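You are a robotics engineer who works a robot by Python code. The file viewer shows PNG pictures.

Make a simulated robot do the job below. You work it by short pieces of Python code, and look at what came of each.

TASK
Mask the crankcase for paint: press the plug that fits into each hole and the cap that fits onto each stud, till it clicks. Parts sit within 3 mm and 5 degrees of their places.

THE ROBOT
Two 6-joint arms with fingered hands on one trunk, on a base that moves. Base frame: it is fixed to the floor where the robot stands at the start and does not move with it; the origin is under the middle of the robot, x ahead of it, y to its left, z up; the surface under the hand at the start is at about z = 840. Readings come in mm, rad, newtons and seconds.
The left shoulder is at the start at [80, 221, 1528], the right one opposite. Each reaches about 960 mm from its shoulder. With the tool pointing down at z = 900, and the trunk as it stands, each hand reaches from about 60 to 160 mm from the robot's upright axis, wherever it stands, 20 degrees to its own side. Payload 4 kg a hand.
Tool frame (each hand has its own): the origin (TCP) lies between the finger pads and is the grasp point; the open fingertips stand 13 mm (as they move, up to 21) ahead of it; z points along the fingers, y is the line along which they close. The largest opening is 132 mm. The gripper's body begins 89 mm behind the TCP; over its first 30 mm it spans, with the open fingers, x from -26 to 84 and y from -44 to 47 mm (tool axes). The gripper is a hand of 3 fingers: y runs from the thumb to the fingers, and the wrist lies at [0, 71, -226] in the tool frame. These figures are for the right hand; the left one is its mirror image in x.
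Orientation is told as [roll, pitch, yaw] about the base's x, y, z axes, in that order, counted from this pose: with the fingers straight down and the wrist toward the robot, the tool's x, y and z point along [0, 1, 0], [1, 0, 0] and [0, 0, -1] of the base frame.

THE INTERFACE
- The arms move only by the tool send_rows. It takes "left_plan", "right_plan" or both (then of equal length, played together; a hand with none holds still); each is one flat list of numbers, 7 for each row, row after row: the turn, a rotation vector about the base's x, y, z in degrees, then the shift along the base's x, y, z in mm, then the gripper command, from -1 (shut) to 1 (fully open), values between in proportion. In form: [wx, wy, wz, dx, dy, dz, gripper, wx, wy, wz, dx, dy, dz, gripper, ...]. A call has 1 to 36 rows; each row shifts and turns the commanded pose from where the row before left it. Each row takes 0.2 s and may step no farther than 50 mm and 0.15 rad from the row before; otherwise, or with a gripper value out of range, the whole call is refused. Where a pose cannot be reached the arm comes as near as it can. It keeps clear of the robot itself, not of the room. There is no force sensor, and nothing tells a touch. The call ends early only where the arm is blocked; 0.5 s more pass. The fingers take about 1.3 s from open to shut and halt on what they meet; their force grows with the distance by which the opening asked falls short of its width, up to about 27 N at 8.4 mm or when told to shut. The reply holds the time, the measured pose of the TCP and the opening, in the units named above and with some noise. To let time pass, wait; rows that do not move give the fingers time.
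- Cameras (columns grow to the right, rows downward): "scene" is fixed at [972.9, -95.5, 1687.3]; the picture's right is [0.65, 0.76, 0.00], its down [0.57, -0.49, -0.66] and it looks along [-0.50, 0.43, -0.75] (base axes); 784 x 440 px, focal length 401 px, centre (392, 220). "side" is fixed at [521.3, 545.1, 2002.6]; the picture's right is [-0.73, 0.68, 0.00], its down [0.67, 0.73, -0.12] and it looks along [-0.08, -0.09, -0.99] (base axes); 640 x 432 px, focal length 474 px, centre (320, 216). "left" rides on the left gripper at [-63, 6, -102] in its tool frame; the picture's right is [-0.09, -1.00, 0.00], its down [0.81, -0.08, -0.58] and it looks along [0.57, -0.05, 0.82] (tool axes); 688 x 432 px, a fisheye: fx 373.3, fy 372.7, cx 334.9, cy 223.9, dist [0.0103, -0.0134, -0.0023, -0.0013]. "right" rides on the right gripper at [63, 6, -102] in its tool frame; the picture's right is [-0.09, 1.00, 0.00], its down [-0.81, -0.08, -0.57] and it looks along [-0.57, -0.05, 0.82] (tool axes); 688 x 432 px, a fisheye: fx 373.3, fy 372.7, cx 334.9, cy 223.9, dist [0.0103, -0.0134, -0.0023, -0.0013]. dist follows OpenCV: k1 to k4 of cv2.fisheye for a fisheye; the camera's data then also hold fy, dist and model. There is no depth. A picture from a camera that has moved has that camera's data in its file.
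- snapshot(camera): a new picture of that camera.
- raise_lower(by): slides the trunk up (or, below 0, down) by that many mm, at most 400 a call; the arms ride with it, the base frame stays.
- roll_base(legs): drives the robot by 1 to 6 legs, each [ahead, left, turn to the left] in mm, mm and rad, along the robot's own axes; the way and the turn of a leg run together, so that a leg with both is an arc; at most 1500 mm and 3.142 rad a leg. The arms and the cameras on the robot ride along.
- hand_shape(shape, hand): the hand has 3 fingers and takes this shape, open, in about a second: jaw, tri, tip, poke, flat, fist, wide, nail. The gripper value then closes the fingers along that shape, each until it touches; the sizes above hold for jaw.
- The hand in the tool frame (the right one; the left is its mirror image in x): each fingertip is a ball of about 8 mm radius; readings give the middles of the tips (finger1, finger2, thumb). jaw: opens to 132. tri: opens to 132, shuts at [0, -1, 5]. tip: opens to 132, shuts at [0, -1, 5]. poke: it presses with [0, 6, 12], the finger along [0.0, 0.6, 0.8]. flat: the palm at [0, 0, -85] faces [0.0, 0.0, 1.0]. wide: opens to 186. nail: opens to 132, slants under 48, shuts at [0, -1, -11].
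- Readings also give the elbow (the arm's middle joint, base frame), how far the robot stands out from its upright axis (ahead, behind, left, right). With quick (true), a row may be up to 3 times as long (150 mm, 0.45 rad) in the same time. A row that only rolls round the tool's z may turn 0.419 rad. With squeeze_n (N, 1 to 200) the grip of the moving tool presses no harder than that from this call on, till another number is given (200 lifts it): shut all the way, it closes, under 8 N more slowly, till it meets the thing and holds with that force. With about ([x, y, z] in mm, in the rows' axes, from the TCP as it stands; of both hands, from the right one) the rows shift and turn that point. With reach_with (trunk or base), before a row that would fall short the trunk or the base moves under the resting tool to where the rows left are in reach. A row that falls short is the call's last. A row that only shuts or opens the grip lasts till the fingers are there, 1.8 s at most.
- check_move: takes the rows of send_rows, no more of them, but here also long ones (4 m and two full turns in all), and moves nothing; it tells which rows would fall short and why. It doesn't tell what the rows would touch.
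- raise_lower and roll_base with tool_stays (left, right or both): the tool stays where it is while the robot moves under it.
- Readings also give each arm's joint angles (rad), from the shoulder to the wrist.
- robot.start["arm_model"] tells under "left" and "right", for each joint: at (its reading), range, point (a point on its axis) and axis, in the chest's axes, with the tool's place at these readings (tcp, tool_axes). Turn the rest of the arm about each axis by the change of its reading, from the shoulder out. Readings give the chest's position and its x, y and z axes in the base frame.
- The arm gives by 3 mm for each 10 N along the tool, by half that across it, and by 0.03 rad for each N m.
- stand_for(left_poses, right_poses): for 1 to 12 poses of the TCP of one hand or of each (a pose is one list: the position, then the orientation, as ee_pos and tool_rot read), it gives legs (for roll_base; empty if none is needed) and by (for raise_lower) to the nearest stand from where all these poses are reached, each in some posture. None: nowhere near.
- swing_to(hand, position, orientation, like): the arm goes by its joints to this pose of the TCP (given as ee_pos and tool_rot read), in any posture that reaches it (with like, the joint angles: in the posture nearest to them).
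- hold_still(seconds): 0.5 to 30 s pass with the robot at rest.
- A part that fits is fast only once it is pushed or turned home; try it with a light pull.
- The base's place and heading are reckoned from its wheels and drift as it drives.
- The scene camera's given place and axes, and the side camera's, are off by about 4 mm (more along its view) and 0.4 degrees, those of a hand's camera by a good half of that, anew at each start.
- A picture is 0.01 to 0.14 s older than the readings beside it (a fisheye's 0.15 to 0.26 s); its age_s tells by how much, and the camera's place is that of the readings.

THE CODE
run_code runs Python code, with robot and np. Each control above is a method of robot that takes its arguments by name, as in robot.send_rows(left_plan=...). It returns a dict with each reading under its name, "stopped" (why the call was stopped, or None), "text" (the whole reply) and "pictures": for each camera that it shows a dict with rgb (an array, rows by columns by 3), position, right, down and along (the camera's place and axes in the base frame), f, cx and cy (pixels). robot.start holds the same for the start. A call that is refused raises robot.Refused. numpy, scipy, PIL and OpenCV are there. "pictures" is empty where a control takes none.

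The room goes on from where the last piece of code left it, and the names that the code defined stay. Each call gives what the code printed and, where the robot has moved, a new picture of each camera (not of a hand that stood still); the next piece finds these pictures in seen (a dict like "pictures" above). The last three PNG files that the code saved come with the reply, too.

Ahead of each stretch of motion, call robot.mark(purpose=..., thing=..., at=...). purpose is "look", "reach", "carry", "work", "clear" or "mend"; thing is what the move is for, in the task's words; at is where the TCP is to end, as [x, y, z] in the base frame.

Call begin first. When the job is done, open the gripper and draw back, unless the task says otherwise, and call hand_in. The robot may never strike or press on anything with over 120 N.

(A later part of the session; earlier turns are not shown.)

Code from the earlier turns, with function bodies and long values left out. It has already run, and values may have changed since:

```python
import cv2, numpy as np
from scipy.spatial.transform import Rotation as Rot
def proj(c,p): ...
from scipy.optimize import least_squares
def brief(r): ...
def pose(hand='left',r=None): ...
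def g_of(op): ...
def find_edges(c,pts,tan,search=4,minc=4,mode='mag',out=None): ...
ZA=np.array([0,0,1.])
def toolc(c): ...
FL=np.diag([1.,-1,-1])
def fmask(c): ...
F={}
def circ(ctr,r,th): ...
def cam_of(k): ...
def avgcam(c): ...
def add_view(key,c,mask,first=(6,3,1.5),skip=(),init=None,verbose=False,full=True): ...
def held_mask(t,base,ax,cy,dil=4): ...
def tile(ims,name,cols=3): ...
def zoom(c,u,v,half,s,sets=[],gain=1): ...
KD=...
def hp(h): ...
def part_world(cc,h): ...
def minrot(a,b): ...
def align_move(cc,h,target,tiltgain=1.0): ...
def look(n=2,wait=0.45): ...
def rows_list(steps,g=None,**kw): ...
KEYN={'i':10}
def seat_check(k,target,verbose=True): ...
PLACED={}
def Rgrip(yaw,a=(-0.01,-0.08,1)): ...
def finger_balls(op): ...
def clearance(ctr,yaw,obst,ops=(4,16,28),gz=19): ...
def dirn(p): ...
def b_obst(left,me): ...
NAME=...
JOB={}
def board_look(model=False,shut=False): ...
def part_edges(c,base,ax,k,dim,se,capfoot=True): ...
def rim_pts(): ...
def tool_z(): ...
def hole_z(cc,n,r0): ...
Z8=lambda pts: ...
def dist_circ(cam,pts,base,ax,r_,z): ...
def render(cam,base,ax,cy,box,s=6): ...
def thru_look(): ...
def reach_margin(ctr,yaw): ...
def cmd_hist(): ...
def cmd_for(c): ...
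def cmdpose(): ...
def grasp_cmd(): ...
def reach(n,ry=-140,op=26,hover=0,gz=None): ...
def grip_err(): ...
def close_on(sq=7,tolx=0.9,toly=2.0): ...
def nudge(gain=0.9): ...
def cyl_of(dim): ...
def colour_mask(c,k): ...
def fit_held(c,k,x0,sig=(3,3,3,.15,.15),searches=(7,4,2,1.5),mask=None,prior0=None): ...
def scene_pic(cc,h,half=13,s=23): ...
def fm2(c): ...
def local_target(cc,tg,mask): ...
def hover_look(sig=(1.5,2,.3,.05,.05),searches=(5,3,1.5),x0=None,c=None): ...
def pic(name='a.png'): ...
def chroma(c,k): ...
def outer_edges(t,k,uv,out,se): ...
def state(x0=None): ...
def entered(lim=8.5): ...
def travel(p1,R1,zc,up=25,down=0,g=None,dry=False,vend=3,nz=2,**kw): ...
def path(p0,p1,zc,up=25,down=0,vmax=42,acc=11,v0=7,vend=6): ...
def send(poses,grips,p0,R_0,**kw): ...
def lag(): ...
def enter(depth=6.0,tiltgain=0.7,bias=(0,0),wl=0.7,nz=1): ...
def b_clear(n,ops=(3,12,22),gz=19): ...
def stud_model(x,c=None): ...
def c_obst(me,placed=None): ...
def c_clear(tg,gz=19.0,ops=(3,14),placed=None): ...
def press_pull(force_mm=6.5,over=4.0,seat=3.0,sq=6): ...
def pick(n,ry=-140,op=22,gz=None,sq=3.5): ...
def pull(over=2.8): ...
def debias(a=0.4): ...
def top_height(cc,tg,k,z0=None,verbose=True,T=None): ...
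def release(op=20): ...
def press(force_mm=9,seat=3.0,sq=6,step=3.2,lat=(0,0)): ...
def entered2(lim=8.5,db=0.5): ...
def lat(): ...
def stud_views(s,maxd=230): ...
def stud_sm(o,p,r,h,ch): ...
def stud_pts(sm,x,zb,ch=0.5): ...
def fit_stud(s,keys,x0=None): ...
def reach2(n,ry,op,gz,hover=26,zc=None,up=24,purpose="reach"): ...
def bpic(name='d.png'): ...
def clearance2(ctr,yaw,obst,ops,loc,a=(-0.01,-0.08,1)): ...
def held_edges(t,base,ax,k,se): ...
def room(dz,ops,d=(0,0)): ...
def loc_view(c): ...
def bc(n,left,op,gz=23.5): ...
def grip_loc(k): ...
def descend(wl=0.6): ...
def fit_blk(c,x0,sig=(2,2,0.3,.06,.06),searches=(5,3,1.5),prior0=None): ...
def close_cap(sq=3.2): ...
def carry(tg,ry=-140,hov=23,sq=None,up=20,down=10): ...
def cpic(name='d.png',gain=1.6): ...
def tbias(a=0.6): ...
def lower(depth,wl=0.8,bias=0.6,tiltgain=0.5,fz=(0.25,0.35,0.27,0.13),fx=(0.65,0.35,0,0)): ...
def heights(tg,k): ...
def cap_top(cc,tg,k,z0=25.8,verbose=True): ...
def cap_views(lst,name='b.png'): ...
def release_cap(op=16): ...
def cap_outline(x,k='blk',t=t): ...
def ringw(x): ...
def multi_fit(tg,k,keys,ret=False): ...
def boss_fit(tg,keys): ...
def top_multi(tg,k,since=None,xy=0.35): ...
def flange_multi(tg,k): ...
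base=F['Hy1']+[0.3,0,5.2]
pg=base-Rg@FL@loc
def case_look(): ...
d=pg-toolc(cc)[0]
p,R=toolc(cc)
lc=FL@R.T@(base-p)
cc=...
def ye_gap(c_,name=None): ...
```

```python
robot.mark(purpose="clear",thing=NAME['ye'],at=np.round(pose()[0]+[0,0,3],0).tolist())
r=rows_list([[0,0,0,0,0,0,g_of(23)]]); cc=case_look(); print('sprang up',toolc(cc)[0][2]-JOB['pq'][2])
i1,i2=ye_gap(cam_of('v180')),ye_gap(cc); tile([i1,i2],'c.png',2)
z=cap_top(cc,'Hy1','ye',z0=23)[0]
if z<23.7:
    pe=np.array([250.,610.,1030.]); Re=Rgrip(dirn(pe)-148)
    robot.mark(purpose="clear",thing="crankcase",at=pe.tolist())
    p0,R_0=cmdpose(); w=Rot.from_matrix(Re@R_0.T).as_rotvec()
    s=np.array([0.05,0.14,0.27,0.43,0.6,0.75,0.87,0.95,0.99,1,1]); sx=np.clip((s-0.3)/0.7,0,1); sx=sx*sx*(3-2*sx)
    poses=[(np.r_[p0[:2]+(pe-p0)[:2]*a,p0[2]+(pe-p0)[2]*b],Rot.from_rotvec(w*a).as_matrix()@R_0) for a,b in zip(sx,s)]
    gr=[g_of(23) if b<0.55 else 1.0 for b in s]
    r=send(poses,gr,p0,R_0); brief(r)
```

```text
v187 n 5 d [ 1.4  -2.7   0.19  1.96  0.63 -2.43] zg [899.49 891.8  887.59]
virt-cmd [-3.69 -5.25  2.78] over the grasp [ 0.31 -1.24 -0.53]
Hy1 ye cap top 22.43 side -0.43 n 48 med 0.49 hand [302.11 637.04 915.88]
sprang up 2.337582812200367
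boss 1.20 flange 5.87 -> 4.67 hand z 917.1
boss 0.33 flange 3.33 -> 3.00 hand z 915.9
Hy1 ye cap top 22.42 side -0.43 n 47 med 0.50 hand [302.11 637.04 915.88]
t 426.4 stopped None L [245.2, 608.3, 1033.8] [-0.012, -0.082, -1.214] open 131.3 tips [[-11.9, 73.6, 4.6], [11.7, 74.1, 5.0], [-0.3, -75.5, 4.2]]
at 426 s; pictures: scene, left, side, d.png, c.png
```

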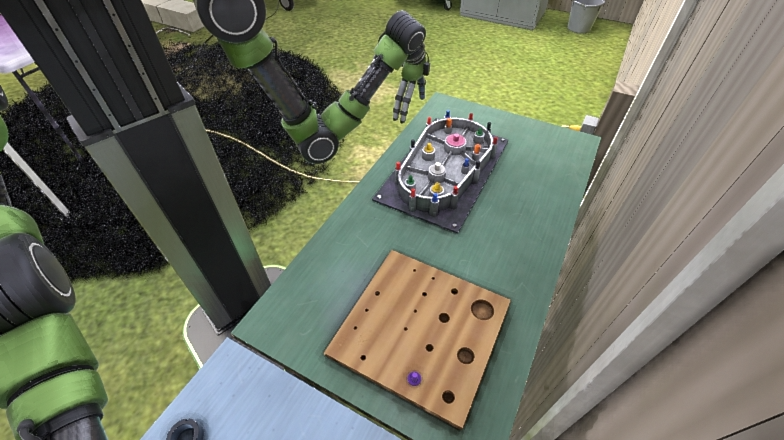

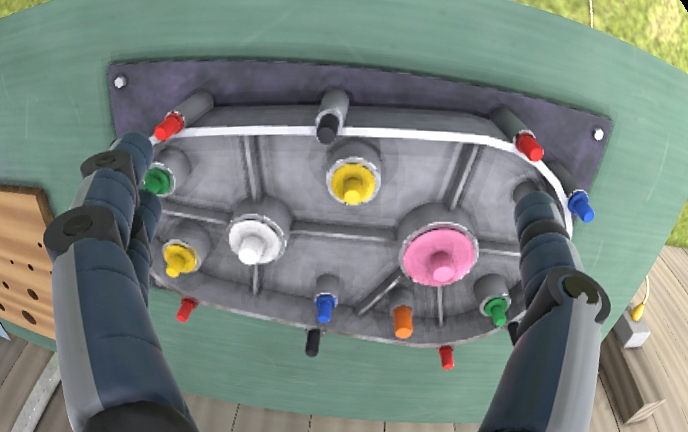

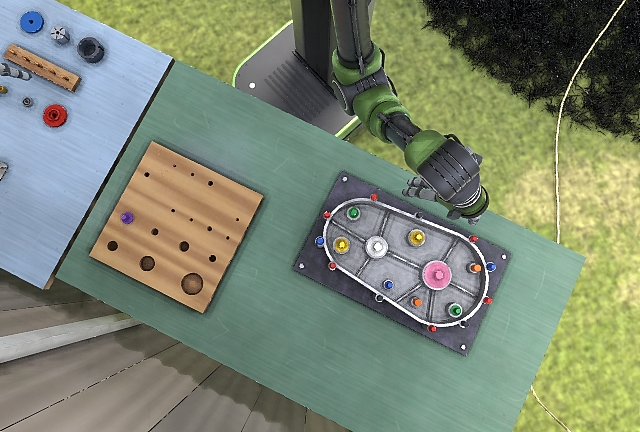

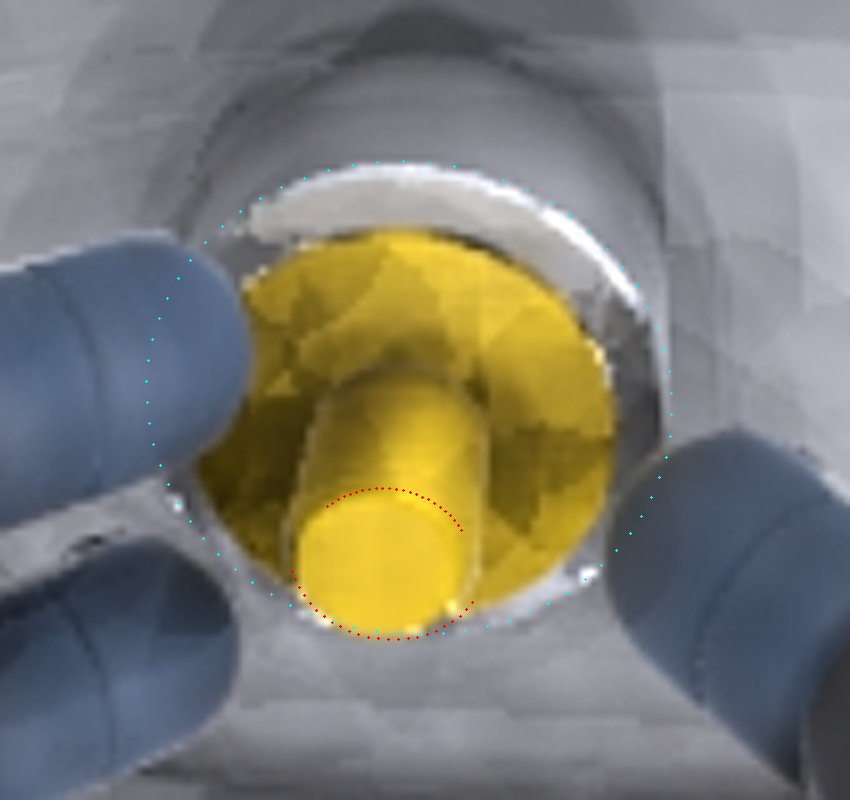

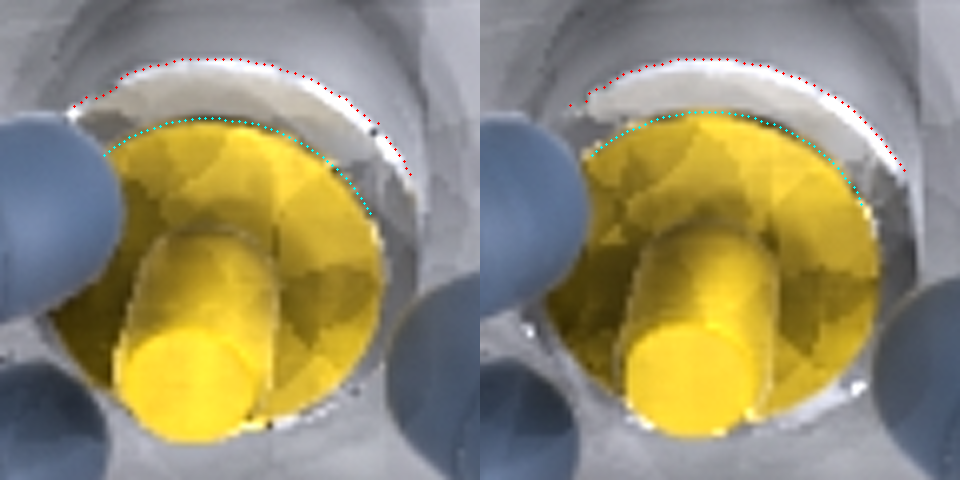

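```python
def gap(cv,tg,k,rb,rf):
    cv=dict(cv,mask=fm2(cv)); T=F[tg].copy(); o=cv['position']; ph=np.arctan2(*(o-T)[[1,0]]); out=[]; sets=[]
    im=cv['rgb'].astype(np.float32); r_,g_,b_=im[...,0],im[...,1],im[...,2]
    ch={'ye':(g_-b_)/(g_+b_+20)*200,'gr':(g_-r_)/(g_+r_+20)*200,'pink':(r_-g_)/(g_+r_+20)*400,'white':im.mean(2),'red':(r_-g_)/(g_+r_+20)*200,'blue':(b_-r_)/(b_+r_+20)*200}[k]
    for rr,z0,mode in ((rb,0.0,'mag'),(rf,3.5,'col')):
        th=ph+np.linspace(-0.9,0.9,60); x=np.array([z0]); tan=np.stack([-np.sin(th),np.cos(th),0*th],1)
        for se in (4,2.5,1.5):
            pts=circ(T+[0,0,x[0]],rr,th); uv=proj(cv,pts); t=proj(cv,pts+.05*tan)-uv; sg=np.sign((np.stack([t[:,1],-t[:,0]],1)*(uv-proj(cv,T+[0,0,x[0]]))).sum(1).mean())
            m,nr,ok,mk=find_edges(dict(cv,rgb=np.dstack([ch]*3)) if mode=='col' else cv,pts,tan*sg,se,minc=6,mode='down')
            if ok.sum()<8: return None,None
            x=least_squares(lambda y:((proj(cv,circ(T+[0,0,y[0]],rr,th))-m)*nr).sum(1)[ok],x,loss='cauchy',f_scale=.4).x
        out.append(x[0]); sets.append(m[ok])
    u,v=proj(cv,T+[0,0,3]); hf=int(373*(rb+5)/np.linalg.norm(T-o))
    return out[1]-out[0],cv2.resize(zoom(cv,u,v,hf,5,sets,1.1),(380,380),interpolation=cv2.INTER_AREA)
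ims=[]
for tg,kys in (('Hy1',('v35','v180','v187')),('Hy2',('v44',)),('Hpink',('v15',)),('Hwhite',('v22',)),('Hg1',('v54',)),('Hg2',('v60',))):
    k=PLACED[tg]; rb={'ye':19.9,'pink':33.9,'white':25.9,'gr':15.9}[k]
    for ky in kys:
        g_,im=gap(cam_of(ky),tg,k,rb,rb-4.0); print(tg,ky,np.round(toolc(cam_of(ky))[0]),g_)
        if im is not None: ims.append(im)
tile(ims,'c.png',4)
c=look(4,0); KEYN['i']+=1; key='v%d'%KEYN['i']; t=avgcam(c); m=fmask(c)
for tg,kk in PLACED.items(): m=m|held_mask(t,F[tg]+[0,0,3],ZA,cyl_of(KD[kk]),3)
cc=add_view(key,c,m,full=False)
for ky in ('v178',key):
    cv=cam_of(ky); print(ky,[(tg,round(float(cap_top(cv,tg,PLACED[tg],z0=3.5+KD[PLACED[tg]][2],verbose=False)[0]-KD[PLACED[tg]][2]),1)) for tg in ('Hy1','Hy2','Hwhite','Hpink','Hg1','Hb_in','L8','L7','L1','Sc','Se')])
```

```text
Hy1 v35 [300. 638. 912.] 5.189912094482669
Hy1 v180 [302. 638. 917.] 4.6501815720181225
Hy1 v187 [302. 637. 916.] 2.9996908846371664
Hy2 v44 [444. 533. 914.] 2.99124522924751
Hpink v15 [329. 735. 918.] 2.2882731644005627
Hwhite v22 [385. 590. 918.] 3.97218842333808
Hg1 v54 [348. 821. 916.] 3.030081260629862
Hg2 v60 [371. 496. 915.] 3.8048775347804233
v188 n 3 d [ 0.78 -2.14 -0.24  0.61  2.25 -2.33] zg [899.49 891.8  887.59]
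v178 [('Hy1', 5.7), ('Hy2', 4.1), ('Hwhite', 3.9), ('Hpink', 4.6), ('Hg1', 3.7), ('Hb_in', 4.2), ('L8', 3.5), ('L7', 4.3), ('L1', 3.7), ('Sc', 2.8), ('Se', 3.6)]
v188 [('Hy1', 5.0), ('Hy2', 5.0), ('Hwhite', 5.0), ('Hpink', 5.5), ('Hg1', 4.6), ('Hb_in', 4.7), ('L8', 5.0), ('L7', 4.9), ('L1', 5.1), ('Sc', 3.7), ('Se', 4.1)]
at 426 s; pictures: c.png
```

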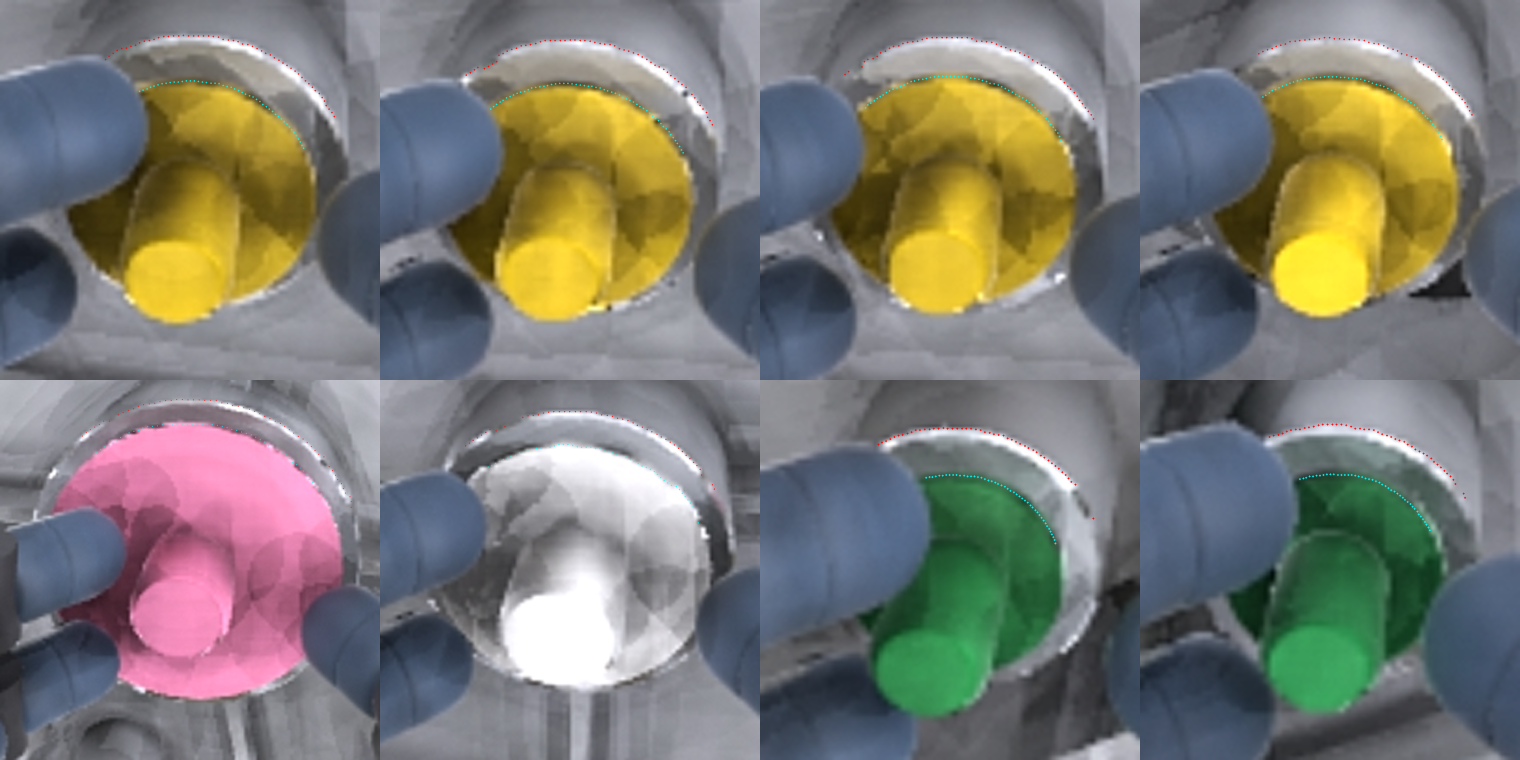

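Request:
hand_in()

```text
Handed in.
```

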